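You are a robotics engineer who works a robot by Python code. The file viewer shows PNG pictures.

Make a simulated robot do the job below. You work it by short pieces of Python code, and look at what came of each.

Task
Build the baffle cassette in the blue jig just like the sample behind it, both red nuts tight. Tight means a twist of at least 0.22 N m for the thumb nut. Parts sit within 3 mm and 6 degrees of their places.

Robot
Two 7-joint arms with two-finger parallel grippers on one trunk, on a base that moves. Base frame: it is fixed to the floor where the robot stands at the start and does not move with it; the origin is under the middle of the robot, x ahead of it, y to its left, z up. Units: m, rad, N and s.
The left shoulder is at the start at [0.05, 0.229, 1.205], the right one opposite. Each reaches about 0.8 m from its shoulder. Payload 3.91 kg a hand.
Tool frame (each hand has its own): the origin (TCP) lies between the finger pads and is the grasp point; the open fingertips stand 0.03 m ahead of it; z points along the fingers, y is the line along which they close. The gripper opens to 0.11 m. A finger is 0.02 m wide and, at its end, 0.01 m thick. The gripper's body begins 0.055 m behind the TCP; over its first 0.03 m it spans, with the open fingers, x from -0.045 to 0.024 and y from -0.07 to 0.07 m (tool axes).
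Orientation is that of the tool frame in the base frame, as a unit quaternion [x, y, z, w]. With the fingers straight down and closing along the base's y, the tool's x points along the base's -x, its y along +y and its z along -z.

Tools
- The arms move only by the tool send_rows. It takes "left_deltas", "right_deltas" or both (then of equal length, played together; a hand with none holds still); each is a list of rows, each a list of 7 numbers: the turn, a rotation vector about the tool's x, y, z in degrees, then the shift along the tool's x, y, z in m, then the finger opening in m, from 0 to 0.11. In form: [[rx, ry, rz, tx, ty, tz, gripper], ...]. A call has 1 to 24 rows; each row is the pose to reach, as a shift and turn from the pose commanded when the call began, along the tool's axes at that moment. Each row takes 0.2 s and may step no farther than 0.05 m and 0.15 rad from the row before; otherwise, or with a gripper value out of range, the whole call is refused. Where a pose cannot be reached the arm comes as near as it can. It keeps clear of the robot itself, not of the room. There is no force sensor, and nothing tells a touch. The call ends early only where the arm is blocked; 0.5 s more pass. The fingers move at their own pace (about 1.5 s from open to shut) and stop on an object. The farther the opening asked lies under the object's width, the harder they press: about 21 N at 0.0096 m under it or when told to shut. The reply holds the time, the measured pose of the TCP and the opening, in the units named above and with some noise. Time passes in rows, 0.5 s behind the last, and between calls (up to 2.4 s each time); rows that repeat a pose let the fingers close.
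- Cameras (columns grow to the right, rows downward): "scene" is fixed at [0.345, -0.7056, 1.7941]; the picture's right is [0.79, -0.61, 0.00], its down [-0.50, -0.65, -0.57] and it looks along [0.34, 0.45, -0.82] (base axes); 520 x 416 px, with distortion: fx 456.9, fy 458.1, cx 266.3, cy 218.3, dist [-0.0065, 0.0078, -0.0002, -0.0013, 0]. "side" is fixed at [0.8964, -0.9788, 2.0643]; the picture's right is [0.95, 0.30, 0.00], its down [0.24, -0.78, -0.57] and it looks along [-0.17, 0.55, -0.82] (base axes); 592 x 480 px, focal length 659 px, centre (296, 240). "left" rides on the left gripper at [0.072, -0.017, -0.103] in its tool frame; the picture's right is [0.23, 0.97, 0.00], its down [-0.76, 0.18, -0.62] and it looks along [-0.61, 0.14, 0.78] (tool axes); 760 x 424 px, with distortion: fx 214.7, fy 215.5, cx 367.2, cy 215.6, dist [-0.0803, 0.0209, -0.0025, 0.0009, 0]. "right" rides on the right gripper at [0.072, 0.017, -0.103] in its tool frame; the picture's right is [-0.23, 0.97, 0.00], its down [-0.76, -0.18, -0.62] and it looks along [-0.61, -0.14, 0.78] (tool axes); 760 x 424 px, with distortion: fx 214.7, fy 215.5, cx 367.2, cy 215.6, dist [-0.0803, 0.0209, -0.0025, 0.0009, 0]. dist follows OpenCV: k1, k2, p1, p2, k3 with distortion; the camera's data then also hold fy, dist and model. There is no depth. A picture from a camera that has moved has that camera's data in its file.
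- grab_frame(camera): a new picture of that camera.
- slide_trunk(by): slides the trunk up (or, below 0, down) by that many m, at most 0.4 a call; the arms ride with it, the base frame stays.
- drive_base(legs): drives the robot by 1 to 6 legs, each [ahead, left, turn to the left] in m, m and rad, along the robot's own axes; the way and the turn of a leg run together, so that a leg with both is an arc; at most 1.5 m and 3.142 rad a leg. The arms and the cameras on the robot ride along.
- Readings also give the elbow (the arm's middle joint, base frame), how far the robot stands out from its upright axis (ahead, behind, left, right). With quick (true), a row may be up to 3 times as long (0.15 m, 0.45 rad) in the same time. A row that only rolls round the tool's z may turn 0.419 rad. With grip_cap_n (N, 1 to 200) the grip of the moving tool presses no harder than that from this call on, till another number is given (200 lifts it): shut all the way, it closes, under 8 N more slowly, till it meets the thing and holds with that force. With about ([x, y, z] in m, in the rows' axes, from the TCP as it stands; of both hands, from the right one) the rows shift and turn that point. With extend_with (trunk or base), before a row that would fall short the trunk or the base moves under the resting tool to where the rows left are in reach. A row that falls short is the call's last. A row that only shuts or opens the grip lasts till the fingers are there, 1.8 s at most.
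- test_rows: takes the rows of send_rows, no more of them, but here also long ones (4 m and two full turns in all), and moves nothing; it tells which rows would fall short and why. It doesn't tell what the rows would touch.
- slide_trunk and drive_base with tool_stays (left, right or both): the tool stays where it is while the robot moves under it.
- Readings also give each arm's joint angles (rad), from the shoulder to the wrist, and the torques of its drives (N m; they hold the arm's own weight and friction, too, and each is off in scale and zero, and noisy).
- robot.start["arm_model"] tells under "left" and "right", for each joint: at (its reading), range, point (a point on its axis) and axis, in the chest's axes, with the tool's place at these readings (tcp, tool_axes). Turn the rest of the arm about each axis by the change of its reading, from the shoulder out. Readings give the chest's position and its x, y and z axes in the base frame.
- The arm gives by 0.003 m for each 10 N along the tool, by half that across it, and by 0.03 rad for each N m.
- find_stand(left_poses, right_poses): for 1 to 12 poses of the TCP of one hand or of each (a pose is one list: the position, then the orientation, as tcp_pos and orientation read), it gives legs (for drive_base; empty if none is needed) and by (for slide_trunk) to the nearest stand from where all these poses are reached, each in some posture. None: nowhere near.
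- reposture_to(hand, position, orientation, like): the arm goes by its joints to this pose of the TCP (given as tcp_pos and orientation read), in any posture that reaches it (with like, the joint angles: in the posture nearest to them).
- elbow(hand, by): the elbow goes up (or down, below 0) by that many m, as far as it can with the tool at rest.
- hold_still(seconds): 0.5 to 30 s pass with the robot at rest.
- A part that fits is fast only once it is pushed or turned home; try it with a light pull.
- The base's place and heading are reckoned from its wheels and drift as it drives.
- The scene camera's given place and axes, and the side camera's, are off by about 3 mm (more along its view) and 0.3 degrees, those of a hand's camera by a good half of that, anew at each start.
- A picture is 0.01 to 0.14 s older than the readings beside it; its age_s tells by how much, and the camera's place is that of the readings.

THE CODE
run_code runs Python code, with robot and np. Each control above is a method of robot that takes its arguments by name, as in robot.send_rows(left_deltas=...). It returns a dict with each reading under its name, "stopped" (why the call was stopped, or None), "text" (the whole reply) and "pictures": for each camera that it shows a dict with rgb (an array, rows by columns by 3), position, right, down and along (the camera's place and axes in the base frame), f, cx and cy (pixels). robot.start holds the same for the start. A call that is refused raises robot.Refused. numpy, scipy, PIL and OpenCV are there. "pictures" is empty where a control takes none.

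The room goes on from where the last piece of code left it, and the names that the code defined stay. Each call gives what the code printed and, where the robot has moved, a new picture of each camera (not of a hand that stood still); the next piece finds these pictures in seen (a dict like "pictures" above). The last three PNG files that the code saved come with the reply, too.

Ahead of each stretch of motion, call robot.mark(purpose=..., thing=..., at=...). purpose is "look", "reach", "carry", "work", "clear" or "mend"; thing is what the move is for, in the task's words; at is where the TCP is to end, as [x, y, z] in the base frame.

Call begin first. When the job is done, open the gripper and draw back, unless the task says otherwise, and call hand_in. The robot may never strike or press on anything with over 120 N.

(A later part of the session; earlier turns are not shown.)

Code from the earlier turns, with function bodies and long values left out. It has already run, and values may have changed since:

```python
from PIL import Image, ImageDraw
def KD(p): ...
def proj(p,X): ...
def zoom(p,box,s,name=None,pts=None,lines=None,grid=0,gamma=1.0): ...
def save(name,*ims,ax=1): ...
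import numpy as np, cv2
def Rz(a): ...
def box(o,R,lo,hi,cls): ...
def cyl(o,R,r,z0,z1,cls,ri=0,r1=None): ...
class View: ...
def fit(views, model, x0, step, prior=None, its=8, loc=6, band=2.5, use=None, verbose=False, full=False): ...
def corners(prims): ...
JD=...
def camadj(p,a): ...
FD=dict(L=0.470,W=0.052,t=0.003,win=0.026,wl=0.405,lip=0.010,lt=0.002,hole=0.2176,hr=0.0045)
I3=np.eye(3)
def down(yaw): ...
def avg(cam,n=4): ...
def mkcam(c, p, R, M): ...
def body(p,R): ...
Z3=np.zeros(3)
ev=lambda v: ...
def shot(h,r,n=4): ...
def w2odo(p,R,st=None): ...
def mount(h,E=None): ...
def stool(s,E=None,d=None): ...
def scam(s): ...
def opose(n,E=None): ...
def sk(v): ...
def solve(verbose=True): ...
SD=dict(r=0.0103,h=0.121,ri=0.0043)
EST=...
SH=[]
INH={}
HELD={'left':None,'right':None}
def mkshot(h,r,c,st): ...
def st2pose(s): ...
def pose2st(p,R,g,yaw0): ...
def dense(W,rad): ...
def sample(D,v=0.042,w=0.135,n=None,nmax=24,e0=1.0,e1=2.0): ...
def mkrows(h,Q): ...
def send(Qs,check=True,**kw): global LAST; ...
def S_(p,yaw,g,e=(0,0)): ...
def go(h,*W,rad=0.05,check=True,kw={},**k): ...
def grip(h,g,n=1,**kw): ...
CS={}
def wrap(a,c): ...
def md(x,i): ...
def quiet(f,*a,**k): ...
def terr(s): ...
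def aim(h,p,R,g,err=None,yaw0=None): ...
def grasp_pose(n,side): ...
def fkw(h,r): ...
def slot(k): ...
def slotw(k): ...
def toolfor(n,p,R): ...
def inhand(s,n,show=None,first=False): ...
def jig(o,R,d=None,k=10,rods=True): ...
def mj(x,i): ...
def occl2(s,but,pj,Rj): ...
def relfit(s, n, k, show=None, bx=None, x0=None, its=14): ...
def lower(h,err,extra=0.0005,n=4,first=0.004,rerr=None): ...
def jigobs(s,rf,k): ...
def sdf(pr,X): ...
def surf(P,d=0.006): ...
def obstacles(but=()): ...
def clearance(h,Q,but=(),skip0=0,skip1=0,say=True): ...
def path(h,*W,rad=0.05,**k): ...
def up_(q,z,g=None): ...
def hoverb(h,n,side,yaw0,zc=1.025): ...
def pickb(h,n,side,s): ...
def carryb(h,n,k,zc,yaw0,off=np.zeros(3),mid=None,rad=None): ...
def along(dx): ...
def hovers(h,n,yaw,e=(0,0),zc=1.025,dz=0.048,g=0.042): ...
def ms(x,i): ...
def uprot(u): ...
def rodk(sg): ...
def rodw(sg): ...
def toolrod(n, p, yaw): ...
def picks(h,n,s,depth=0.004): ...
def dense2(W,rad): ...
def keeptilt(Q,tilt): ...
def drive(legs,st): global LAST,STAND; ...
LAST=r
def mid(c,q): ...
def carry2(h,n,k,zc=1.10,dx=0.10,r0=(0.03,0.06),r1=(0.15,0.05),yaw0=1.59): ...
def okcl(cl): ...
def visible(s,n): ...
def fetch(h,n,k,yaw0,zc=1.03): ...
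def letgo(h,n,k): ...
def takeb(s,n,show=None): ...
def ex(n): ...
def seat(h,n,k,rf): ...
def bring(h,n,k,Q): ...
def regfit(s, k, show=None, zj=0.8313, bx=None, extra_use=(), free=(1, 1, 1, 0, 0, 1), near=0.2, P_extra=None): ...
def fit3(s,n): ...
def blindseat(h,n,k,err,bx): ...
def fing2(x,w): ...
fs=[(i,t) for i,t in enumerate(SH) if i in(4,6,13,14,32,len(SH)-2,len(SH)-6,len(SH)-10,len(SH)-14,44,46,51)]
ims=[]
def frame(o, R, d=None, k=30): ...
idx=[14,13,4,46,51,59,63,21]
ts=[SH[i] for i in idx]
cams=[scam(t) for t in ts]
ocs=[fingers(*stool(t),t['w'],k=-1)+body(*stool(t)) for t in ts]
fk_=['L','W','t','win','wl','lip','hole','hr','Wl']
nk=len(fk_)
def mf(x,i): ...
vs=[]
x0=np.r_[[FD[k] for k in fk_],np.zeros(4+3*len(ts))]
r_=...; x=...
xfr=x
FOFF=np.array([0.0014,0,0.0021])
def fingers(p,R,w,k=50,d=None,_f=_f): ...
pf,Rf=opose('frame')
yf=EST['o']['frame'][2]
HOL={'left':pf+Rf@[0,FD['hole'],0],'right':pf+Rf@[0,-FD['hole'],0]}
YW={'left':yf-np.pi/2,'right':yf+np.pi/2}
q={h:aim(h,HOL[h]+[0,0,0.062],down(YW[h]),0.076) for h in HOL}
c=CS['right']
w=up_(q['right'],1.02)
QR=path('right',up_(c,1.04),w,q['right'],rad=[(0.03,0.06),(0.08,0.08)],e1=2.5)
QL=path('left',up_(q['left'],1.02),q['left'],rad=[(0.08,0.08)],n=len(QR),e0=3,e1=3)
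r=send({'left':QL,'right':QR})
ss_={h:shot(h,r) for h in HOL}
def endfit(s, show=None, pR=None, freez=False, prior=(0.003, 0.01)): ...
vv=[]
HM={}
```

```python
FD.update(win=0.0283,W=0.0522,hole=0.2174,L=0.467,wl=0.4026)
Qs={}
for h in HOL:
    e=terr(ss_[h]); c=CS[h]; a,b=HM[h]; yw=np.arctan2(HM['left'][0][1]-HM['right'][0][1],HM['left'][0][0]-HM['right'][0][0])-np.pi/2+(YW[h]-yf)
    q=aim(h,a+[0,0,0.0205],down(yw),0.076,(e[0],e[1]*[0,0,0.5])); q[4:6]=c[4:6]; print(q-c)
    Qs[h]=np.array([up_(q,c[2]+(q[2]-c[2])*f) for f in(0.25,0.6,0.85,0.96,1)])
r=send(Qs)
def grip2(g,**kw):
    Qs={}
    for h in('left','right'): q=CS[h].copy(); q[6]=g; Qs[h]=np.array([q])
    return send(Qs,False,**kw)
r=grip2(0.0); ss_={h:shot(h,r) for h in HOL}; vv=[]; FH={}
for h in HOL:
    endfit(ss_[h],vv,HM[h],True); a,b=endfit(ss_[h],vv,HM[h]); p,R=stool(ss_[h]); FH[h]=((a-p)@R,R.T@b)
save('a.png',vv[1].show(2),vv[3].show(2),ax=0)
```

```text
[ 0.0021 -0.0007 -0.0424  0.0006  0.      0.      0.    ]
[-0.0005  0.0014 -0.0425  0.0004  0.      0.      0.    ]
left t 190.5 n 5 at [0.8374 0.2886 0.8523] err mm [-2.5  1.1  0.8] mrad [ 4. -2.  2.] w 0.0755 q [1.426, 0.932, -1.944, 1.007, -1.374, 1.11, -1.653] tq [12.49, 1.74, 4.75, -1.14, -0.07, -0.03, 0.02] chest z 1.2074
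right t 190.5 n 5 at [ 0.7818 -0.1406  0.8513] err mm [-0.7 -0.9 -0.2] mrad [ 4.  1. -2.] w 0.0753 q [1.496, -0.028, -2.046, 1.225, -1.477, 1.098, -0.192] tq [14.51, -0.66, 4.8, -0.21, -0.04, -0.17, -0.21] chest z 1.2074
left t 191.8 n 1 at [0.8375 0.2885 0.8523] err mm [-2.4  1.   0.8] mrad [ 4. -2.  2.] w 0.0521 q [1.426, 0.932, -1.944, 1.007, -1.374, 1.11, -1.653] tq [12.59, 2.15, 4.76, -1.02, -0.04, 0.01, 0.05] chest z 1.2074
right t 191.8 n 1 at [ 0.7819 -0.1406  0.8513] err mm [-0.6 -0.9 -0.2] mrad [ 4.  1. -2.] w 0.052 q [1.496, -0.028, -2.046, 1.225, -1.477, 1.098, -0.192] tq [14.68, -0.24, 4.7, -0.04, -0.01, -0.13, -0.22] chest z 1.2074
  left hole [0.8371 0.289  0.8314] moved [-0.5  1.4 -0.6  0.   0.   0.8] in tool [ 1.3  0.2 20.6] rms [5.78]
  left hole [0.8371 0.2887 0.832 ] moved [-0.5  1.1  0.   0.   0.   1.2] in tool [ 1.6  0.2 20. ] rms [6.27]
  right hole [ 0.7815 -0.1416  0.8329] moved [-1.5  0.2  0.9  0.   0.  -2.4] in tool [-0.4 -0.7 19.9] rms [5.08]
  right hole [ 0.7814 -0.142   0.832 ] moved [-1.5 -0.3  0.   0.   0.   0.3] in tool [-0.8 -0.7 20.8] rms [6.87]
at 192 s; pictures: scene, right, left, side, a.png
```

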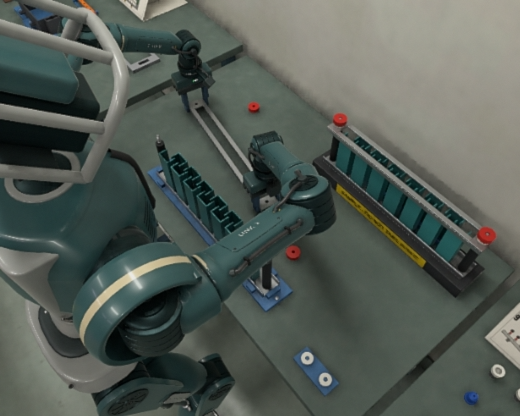

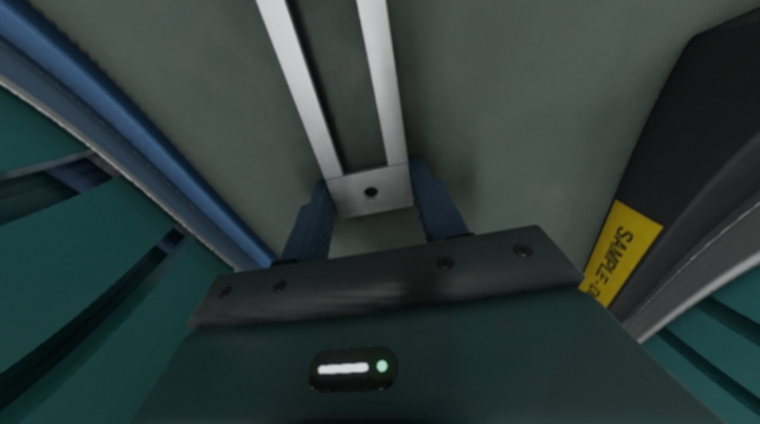

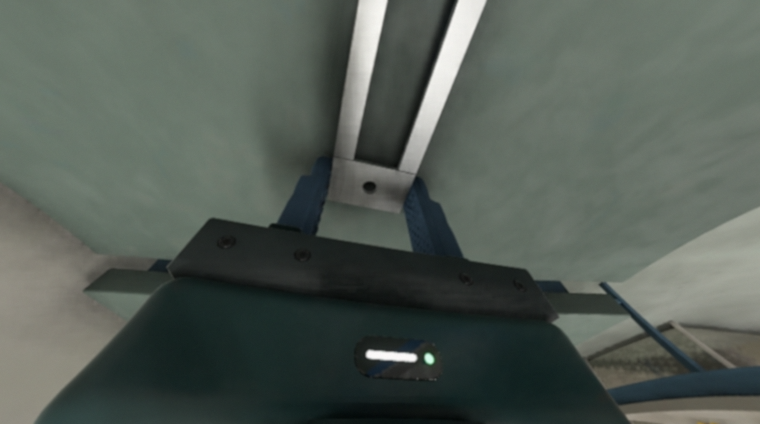

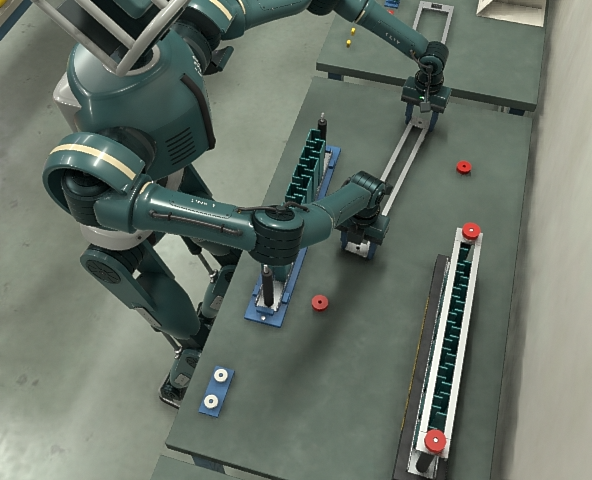

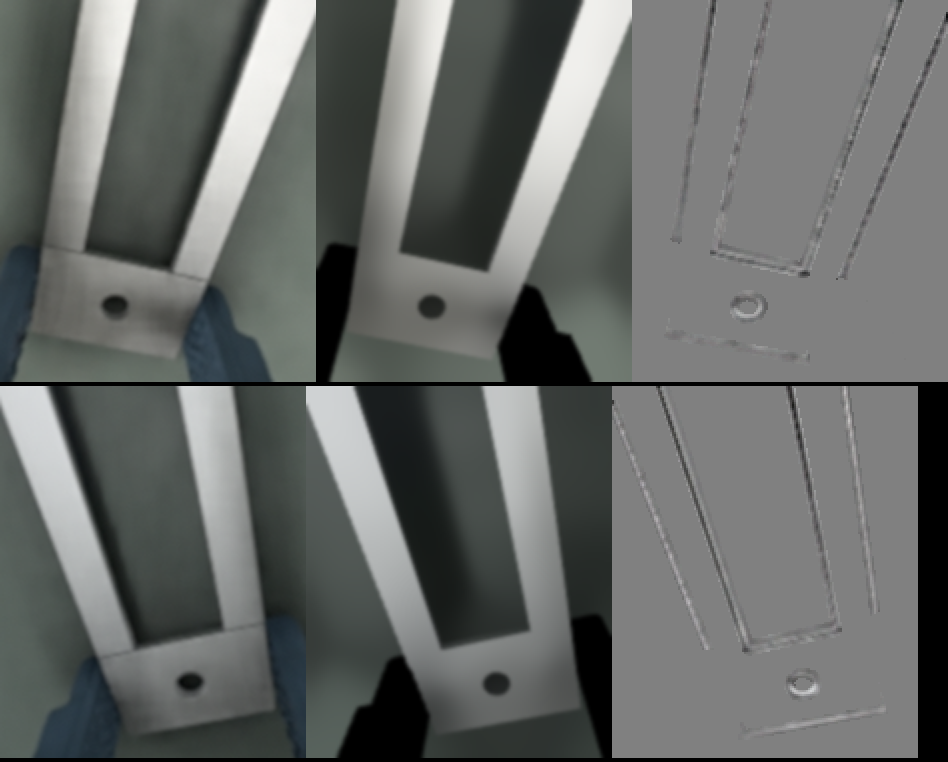

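```python
def rigid(states,ref,cen0):
    # states: rows [cx,cy,cz,dyaw]; both commanded poses ride on the frame
    Qs={}
    for h in('left','right'):
        Q=[]
        for st in states:
            q=ref[h].copy(); Rr=Rz(st[3]); q[:3]=st[:3]+Rr@(ref[h][:3]-cen0); q[3]+=st[3]; q[4:6]=(Rr@np.r_[ref[h][4:6],0])[:2]; Q.append(q)
        Qs[h]=np.array(Q)
    return Qs
hw={h:stool(ss_[h])[0]+stool(ss_[h])[1]@FH[h][0] for h in HOL}
cen0=(hw['left']+hw['right'])/2; d=hw['left']-hw['right']; y0=np.arctan2(-d[0],d[1])
cen1=(rodw(1)+rodw(-1))/2+[0,0,JD['rh']+0.055]; dy=EST['o']['jig'][2]-y0; print(cen0,cen1,dy)
S0=np.r_[cen0,0,0,0,0]; S1=np.r_[cen1,dy,0,0,0]
D_=sample(dense([S0,up_(S0,1.055),up_(S1,1.055),S1],[(0.14,0.12),(0.05,0.015)]),v=0.03,e0=2,e1=3)
Qs=rigid(D_,{h:CS[h].copy() for h in CS},cen0)
p,R=stool(ss_['right']); INH['frame']=((cen0-p)@R,R.T@Rz(y0)); HELD['right']='frame'
cl=clearance('right',Qs['right'],skip0=2); cl2=clearance('left',Qs['left'],but=('frame',),skip0=2)
assert min(v[0] for v in list(cl.values())+list(cl2.values()))>0.012
robot.mark(purpose='carry',thing='top frame',at=[0.634,-0.334,0.976])
r=send(Qs); ss_={h:shot(h,r) for h in HOL}
for h in HOL: print(terr(ss_[h]))
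save('a.png',zoom(ss_['left']['c'],(320,100,430,220),6,gamma=0.8),zoom(ss_['right']['c'],(315,100,425,220),6,gamma=0.8))
```

```text
[0.8093 0.0733 0.832 ] [ 0.6298 -0.117   1.0322] 0.14971149759734073
  clearance [('table', 19.4, 2.0), ('rods', 41.7, 18.0), ('J', 52.9, 2.0), ('C', 53.9, 2.0), ('B', 62.0, 2.0)] rows 18
  clearance [('table', 23.9, 2.0), ('rods', 41.8, 18.0), ('sp2', 67.2, 18.0), ('M', 69.6, 18.0), ('L', 81.1, 18.0)] rows 18
left t 195.9 n 18 at [0.6269 0.1    1.0528] err mm [-1.2  0.7  1.1] mrad [ 6.  0. -1.] w 0.0521 q [1.99, 1.363, -1.874, 2.375, -1.436, 1.59, -0.55] tq [7.23, -3.5, 5.84, -0.69, -0.01, -0.16, 0.14] chest z 1.2075
right t 195.9 n 18 at [ 0.6351 -0.3318  1.0524] err mm [ 0.1 -0.1  0.7] mrad [-1. -1. -1.] w 0.052 q [1.986, 0.792, -1.868, 2.327, -1.354, 1.381, -0.119] tq [10.01, -1.03, 4.96, -1.12, -0.09, -0.3, -0.31] chest z 1.2075
(array([-0.0014,  0.0017,  0.0007]), array([ 0.0055,  0.0002, -0.0037]))
(array([ 0.0001, -0.0015,  0.0027]), array([-0.0011, -0.0023, -0.0001]))
at 196 s; pictures: scene, right, left, side, a.png
```

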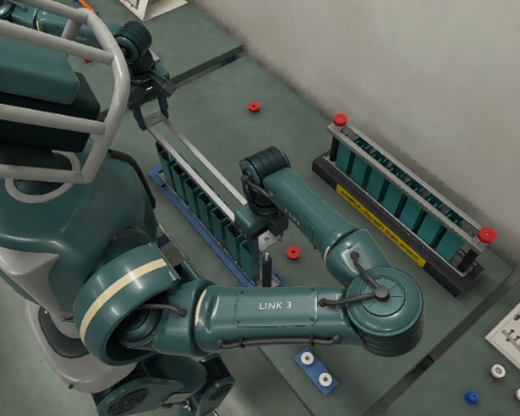

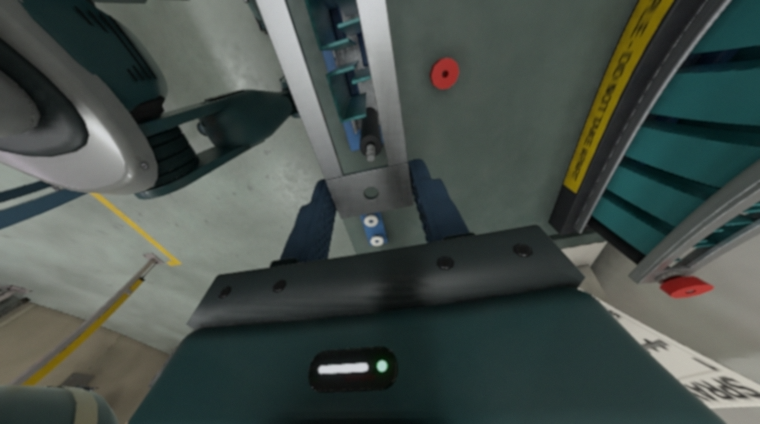

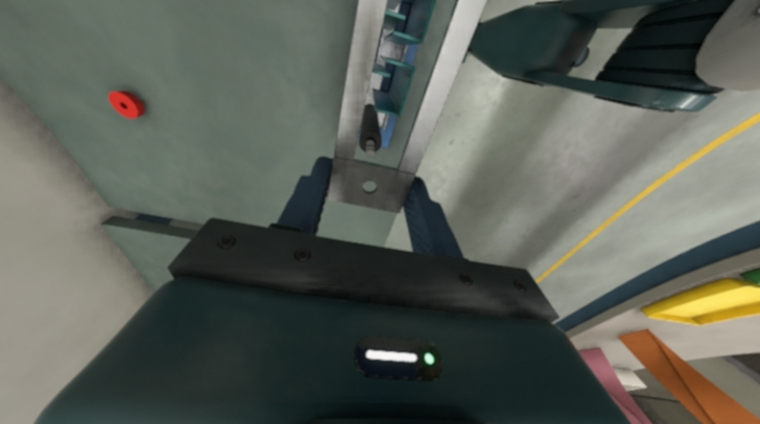

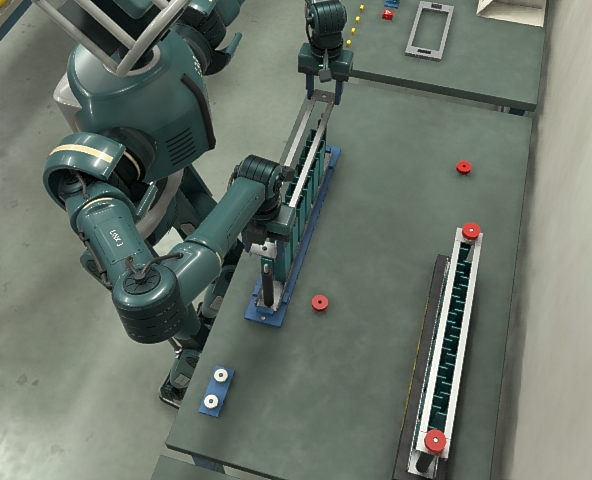

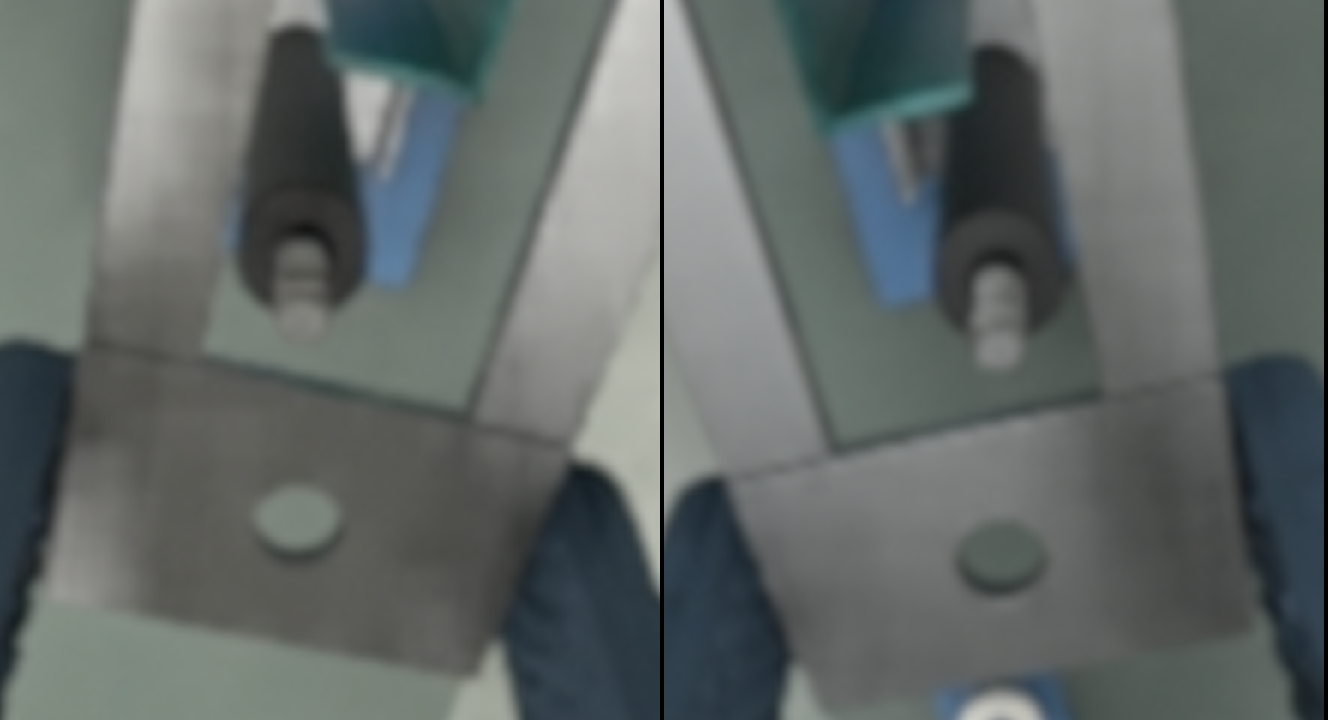

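```python
ZR=0.8303+JD['rh']
def holefit(s,a0,show=None,r0=0.0047,t0=0.003,extra=[]):
    cam=scam(s); p,R=stool(s); ph=p+R@a0; u=proj(cam,ph); v=View(cam,(u[0]-13,u[1]-12,u[0]+14,u[1]+13),5,0.9)
    mod=lambda x,i:[cyl(ph+[x[0],x[1],0],I3,0.03,-x[3],0,[1,1,2],x[2])]+extra
    x,_,rms=fit([v],mod,[0,0,r0,t0],[.0002,.0002,.0002,.0004],[.002,.002,.001,.002],its=20,loc=8,band=3)
    if show is not None: show.append(v)
    return ph+[x[0],x[1],0],x[2:],rms
def tipfit(s,sg,show=None,zr=None):
    cam=scam(s); pr=rodw(sg); zr=zr or ZR; p,R=stool(s)
    def mod(x,i):
        a=np.r_[pr[:2]+x[:2],0]; b=np.r_[pr[:2]+x[3:5],0]
        return [cyl(a,I3,x[2],zr-0.006,zr,[1,2,2]),cyl(a,I3,x[5],0.9,zr-0.006,[1,1,1]),cyl(b,I3,SD['r'],0.83,0.8303+SD['h']+x[6],[3,4,5],SD['ri'])]
    u=proj(cam,[np.r_[pr[:2],zr],np.r_[pr[:2],zr-0.026]]); v=View(cam,(u[0,0]-16,u[1,1]-14,u[0,0]+17,u[0,1]+8),4,0.9)
    x,_,rms=fit([v],mod,[0,0,.0031,0,0,.0034,0],[.0002,.0002,.0002,.0002,.0002,.0002,0],[.002,.002,.0005,.002,.002,.0005,.002],its=20,loc=6,band=3)
    if show is not None: show.append(v)
    return np.r_[pr[:2]+x[:2],zr],x,rms
vv=[]; ER={}
for h,sg in(('left',1),('right',-1)):
    ph,d_,r1=holefit(ss_[h],FH[h][0],vv); pt,x,r2=tipfit(ss_[h],sg,vv); ER[h]=ph-pt
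    p,R=stool(ss_[h]); print(h,'hole in tool',(ph-p)@R*1000,'r,t',d_*1000,'tip fit',x*1000,r1,r2,'HOLE-TIP',ER[h]*1000)
save('a.png',*[v.show(8) for v in vv],ax=0)
```

```text
left hole in tool [ 1.4939 -0.0004 19.9833] r,t [4.9439 3.2097] tip fit [ 0.3814 -1.019   3.2013 -0.0713 -1.5051  3.9286  0.    ] [1.82] [5.74] HOLE-TIP [ 0.8185  0.6308 55.3027]
right hole in tool [-0.9368 -0.8738 20.8159] r,t [4.9778 2.9724] tip fit [-0.1268 -0.0912  2.9186  0.4811  0.0729  3.7954  0.    ] [2.31] [7.3] HOLE-TIP [-0.3021  0.6736 56.4048]
at 196 s; pictures: a.png
```

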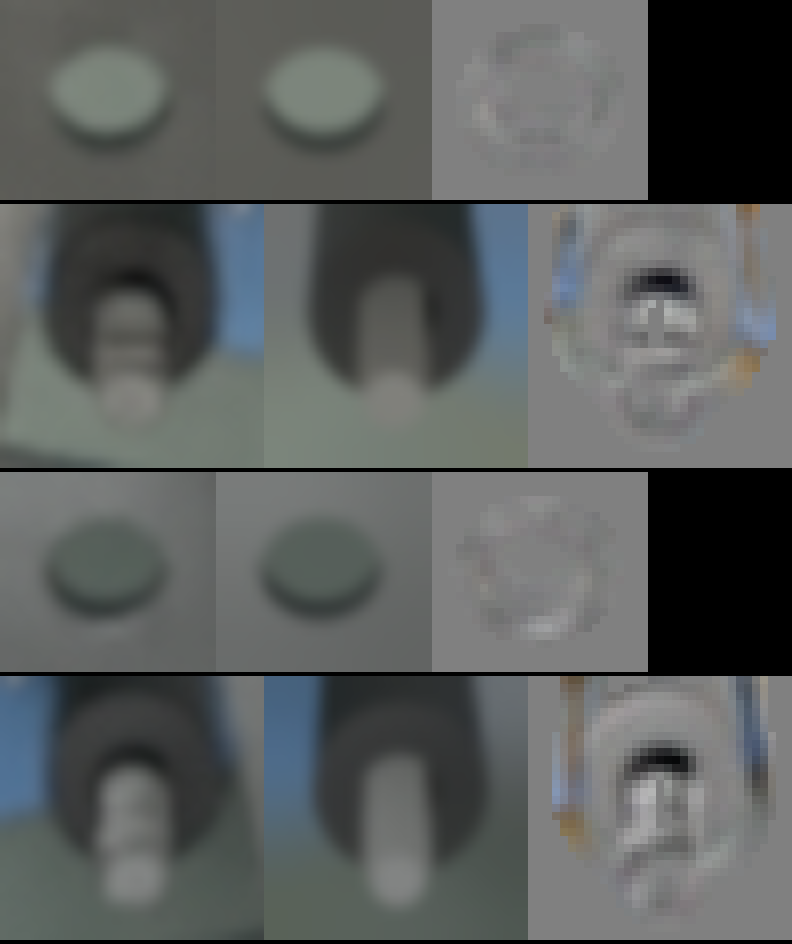

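```python
import os
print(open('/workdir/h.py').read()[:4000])
print(FD,SD,JD)
ims=[]
for h in('left','right'):
    ims.append(zoom(ss_[h]['c'],(200,0,560,300),3,None,gamma=0.8))
save('a.png',*ims,ax=1)
r_=robot.grab_frame(camera='side'); Image.fromarray(r_['pictures']['side']['rgb']).save('b.png')
print(LAST['text'])
```

```text
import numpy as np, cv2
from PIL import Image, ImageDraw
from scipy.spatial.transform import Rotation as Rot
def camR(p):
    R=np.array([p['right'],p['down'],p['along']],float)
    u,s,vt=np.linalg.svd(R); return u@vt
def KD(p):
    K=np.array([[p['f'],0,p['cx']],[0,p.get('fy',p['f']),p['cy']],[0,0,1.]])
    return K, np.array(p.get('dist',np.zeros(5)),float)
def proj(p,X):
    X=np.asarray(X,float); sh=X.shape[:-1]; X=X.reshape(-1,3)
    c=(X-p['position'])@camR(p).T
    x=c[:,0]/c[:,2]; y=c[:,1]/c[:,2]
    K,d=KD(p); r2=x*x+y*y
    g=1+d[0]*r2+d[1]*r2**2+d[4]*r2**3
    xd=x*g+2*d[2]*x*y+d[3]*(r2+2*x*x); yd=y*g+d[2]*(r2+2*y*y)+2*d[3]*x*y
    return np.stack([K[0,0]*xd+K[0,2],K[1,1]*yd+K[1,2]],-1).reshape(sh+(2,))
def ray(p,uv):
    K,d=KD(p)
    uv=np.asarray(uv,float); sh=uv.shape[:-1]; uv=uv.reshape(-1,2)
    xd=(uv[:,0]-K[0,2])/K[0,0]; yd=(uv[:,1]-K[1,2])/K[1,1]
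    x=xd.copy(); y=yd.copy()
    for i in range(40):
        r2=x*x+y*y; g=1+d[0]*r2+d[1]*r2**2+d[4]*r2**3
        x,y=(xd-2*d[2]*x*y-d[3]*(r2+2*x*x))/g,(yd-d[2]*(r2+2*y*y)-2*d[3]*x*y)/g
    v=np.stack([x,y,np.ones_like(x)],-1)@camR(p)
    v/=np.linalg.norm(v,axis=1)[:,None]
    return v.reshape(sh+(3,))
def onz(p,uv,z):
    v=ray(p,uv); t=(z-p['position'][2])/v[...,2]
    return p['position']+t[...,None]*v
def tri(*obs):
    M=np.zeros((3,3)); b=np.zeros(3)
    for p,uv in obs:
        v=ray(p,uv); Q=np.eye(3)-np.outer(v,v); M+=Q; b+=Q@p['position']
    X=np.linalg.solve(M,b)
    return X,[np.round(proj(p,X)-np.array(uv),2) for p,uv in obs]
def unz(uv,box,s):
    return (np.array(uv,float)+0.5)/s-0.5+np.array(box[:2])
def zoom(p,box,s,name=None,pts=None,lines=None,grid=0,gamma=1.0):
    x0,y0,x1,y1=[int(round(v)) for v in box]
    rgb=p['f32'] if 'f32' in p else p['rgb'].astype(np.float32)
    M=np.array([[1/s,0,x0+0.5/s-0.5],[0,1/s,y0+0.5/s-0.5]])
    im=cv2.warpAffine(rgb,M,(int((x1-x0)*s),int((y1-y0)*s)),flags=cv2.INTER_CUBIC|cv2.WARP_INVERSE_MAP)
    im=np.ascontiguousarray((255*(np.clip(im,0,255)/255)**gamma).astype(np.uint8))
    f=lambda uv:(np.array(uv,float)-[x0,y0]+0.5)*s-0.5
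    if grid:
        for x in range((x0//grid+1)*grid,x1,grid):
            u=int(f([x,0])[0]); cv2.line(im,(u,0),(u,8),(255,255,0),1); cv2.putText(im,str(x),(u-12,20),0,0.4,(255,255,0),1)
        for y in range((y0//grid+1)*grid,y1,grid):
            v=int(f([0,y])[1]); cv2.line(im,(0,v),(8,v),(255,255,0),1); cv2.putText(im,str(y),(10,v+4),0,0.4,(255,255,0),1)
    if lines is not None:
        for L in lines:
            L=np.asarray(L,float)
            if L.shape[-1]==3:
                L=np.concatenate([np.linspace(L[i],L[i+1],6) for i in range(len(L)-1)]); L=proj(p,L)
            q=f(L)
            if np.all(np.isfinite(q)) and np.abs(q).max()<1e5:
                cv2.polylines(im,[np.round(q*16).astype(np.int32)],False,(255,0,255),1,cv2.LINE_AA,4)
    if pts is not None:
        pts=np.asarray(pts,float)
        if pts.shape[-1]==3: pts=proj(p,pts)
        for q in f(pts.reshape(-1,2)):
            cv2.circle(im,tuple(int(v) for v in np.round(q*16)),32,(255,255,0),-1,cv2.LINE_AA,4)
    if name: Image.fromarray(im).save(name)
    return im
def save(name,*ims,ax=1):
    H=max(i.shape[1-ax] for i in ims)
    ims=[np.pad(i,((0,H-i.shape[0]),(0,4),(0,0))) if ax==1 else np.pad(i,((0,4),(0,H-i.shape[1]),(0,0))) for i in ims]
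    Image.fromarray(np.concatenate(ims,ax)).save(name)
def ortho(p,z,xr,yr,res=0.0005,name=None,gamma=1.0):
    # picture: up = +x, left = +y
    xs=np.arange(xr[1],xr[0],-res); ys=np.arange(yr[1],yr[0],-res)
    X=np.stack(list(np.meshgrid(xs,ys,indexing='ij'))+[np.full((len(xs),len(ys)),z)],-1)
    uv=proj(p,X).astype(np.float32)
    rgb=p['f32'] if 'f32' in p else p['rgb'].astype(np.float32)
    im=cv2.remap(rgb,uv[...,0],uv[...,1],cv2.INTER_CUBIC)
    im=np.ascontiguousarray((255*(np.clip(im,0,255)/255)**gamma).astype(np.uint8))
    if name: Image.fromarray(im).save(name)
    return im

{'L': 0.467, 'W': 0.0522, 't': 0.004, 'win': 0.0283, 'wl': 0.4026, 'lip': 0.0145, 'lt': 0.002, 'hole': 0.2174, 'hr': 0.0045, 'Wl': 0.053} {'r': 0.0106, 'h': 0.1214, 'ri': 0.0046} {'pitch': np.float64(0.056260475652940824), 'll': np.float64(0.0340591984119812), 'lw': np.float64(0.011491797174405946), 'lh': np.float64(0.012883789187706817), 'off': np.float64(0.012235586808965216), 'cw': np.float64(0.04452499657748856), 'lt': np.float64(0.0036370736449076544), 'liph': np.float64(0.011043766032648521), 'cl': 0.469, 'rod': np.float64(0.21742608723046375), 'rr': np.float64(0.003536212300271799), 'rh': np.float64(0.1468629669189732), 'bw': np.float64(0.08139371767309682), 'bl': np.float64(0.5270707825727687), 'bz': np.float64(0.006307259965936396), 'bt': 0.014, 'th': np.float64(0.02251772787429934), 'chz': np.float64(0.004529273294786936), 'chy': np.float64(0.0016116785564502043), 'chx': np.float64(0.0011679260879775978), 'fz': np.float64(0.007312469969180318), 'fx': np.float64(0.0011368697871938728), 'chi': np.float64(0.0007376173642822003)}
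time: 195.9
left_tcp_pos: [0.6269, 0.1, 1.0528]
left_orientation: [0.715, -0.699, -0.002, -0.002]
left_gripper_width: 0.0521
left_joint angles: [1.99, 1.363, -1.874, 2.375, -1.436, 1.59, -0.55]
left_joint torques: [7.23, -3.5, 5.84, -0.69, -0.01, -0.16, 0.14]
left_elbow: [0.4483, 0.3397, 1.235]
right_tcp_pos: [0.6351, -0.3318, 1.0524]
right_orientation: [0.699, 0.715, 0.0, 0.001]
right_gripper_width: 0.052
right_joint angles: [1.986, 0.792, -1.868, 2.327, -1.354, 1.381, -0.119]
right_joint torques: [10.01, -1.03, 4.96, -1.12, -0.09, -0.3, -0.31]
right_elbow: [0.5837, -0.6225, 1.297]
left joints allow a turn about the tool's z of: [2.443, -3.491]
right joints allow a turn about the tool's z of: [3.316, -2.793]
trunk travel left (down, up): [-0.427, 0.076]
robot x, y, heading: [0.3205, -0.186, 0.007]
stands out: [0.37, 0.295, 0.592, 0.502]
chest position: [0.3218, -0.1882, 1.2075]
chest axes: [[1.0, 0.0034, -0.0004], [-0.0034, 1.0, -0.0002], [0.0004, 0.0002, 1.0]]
at 196 s; pictures: b.png
```

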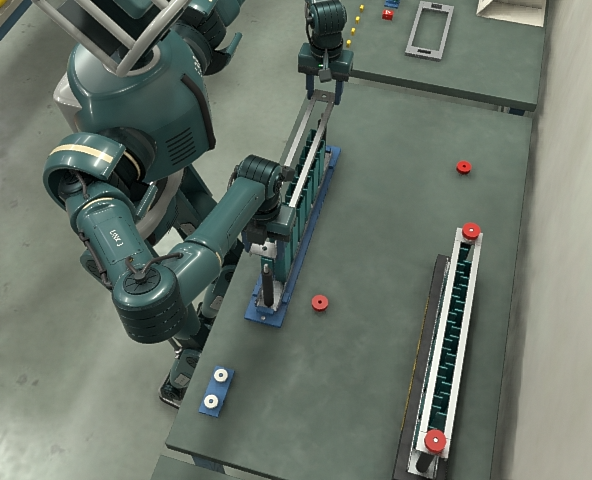

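View /workdir/a.png

```text
The path /workdir/a.png does not exist. Please provide a valid path.
```

```python
print(os.getcwd(), os.listdir('.'), os.listdir('/workdir/pics')[-5:])
save('c.png',*ims,ax=1)
```

```text
/workdir/runs/start0 ['now.json', '.link', '.new', 'a.png', '.mark', 'c.png', '.shown', 'printed.txt', 'pics', 'b.png'] []
at 196 s; pictures: none, as the robot has not moved
```

View /workdir/runs/start0/c.png

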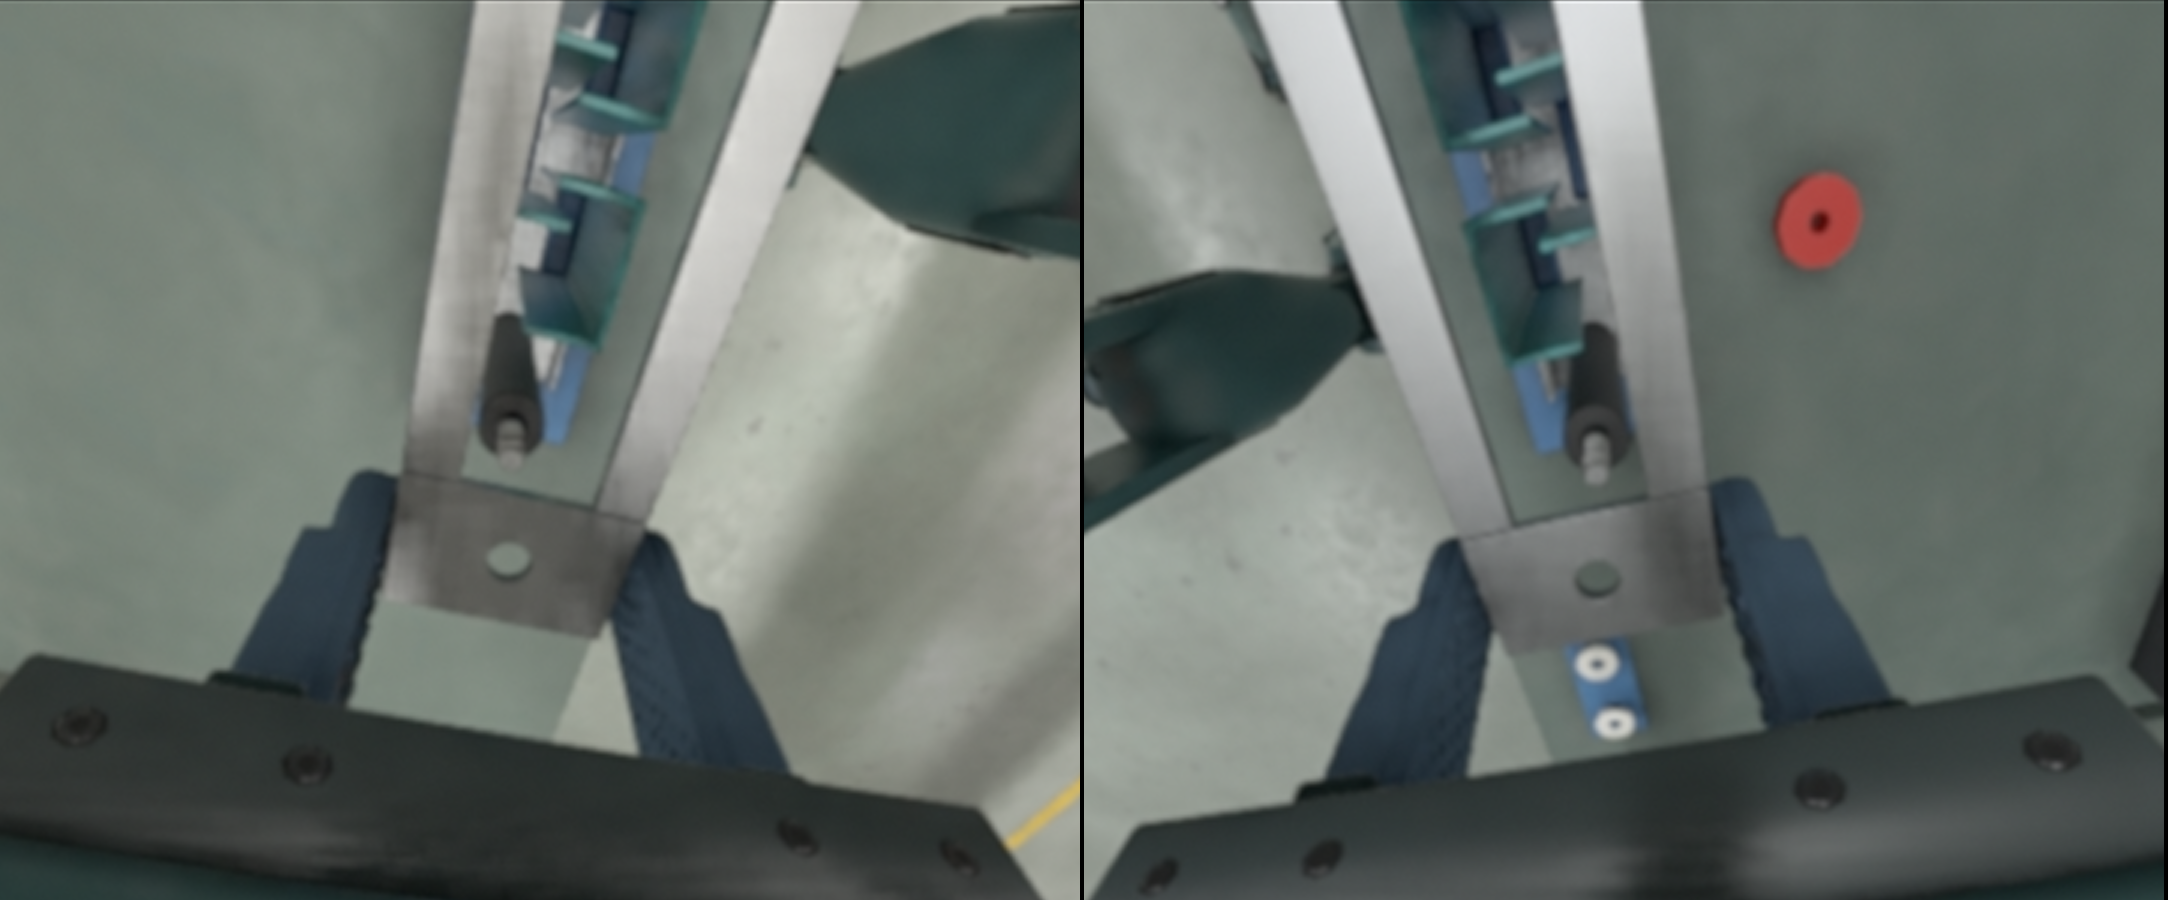

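```python
Q0=w2odo(Z3,I3)[1]
Qs={}
fr=[0.22,0.5,0.7,0.83,0.93,1.0]; cx=[0.6,1,1,1,1,1]
for h in('left','right'):
    e=ER[h].copy(); e[1]=0.00065; e=Q0@e; Q=[]
    for f_,c_ in zip(fr,cx):
        q_=CS[h].copy(); q_[:2]-=c_*e[:2]; q_[2]-=f_*(e[2]+0.008); q_[3]+=c_*0.0025; Q.append(q_)
    Qs[h]=np.array(Q)
robot.mark(purpose='carry',thing='top frame',at=[0.634,-0.332,0.975])
r=send(Qs)
ss_={h:shot(h,r) for h in('left','right')}
save('a.png',*[zoom(ss_[h]['c'],(280,40,460,240),4,None,gamma=0.8) for h in('left','right')],ax=1)
```

```text
left t 197.5 n 6 at [0.6255 0.0992 0.9878] err mm [-1.7  0.6 -0.6] mrad [ 3. -3. -1.] w 0.0521 q [1.827, 1.36, -1.965, 2.384, -1.642, 1.436, -0.531] tq [7.27, -2.24, 6.08, 0.63, 0.04, -0.41, 0.08] chest z 1.2078
right t 197.5 n 6 at [ 0.636  -0.3319  0.9886] err mm [0.7 0.5 1.3] mrad [ 3. -3. -0.] w 0.052 q [1.852, 0.768, -1.986, 2.328, -1.574, 1.272, -0.072] tq [10.71, -0.6, 5.38, 0.68, 0.12, -0.27, -0.17] chest z 1.2078
at 198 s; pictures: scene, right, left, side, a.png
```

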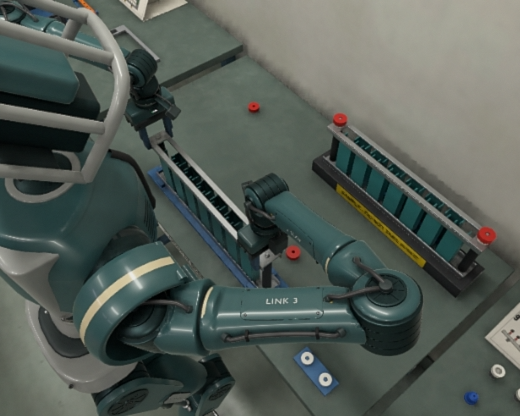

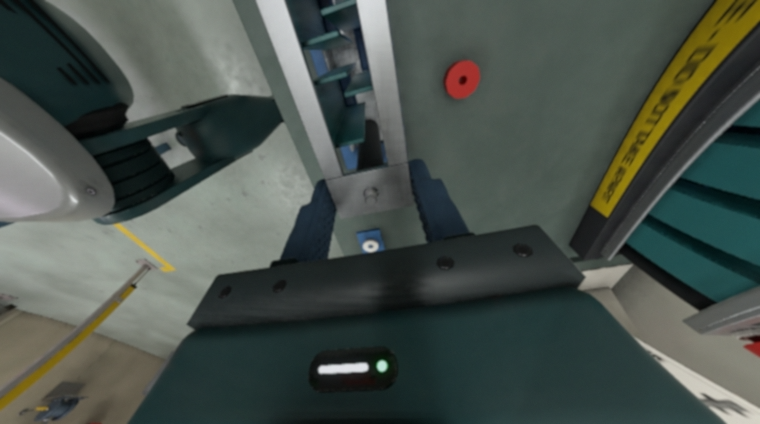

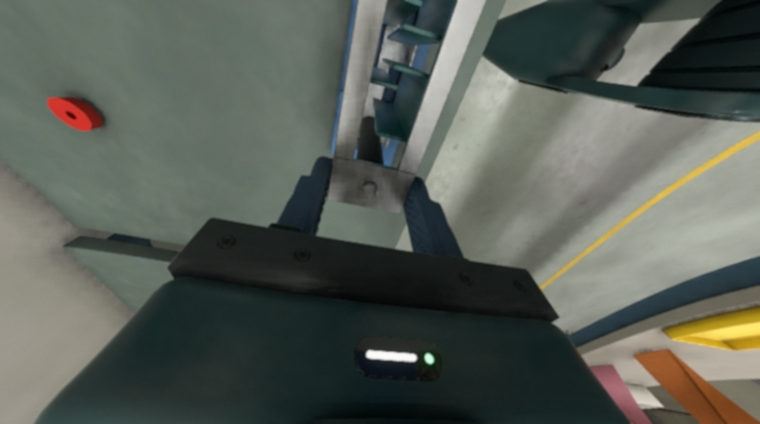

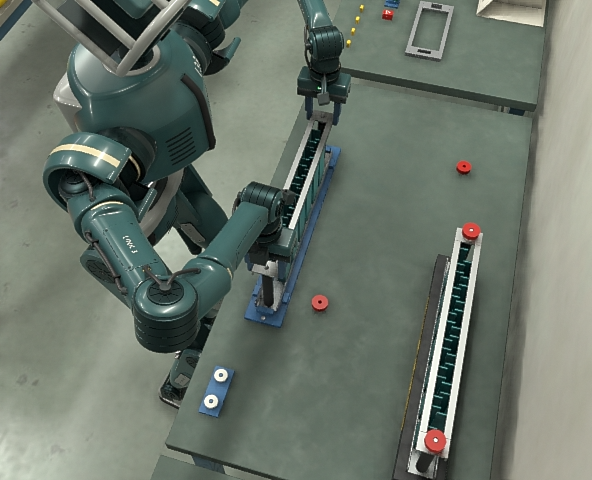

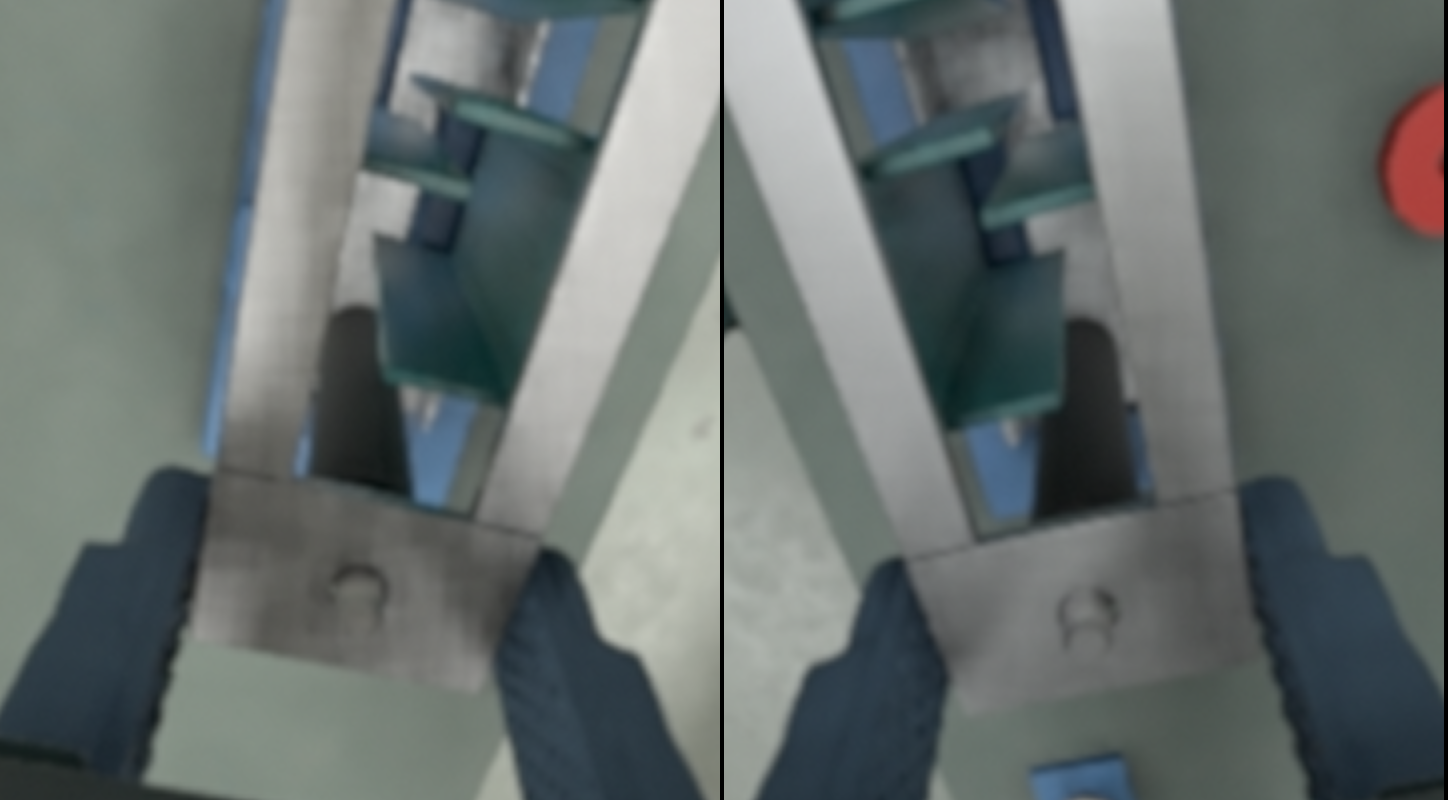

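```python
Qs={h:np.array([up_(CS[h],CS[h][2]-d_) for d_ in(0.004,0.008,0.0115,0.0145 if h=='left' else 0.015)]) for h in('left','right')}
r=send(Qs)
ss0=ss_; ss_={h:shot(h,r) for h in('left','right')}
for h in ss_: print(h,stool(ss0[h])[0],stool(ss_[h])[0],terr(ss0[h]),terr(ss_[h]))
save('a.png',*[zoom(ss_[h]['c'],(280,40,460,240),4,None,gamma=0.8) for h in('left','right')],ax=1)
sc=avg('scene',4); sd=avg('side',4)
save('b.png',zoom(sc,(130,100,310,330),4,None,gamma=0.7),zoom(sd,(230,90,370,340),4,None,gamma=0.7))
```

```text
left t 198.6 n 4 at [0.626  0.0991 0.9751] err mm [-1.2  0.5  1.2] mrad [ 3. -3. -1.] w 0.0521 q [1.791, 1.351, -1.983, 2.375, -1.684, 1.401, -0.527] tq [6.75, -1.5, 5.76, 1.23, -0.18, -0.61, 0.1] chest z 1.2079
right t 198.6 n 4 at [ 0.6361 -0.333   0.9743] err mm [ 0.8 -0.6  2. ] mrad [-1. -1. -3.] w 0.052 q [1.819, 0.759, -2.007, 2.32, -1.618, 1.257, -0.063] tq [9.44, -0.66, 4.15, 0.54, 0.23, -0.35, -0.3] chest z 1.2079
left [0.6257 0.1013 0.9887] [0.626  0.101  0.9748] (array([-0.0012,  0.0022,  0.0003]), array([ 0.0026, -0.0035, -0.0027])) (array([-0.0009,  0.0019,  0.0009]), array([ 0.003 , -0.0013, -0.0039]))
right [ 0.6353 -0.3329  0.9884] [ 0.6358 -0.3327  0.9745] (array([ 0.0004, -0.0009,  0.0011]), array([ 0.0022, -0.0036, -0.0013])) (array([ 0.0008, -0.0007,  0.0022]), array([-0.0008, -0.0017, -0.0014]))
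at 199 s; pictures: scene, right, left, side, a.png, b.png
```

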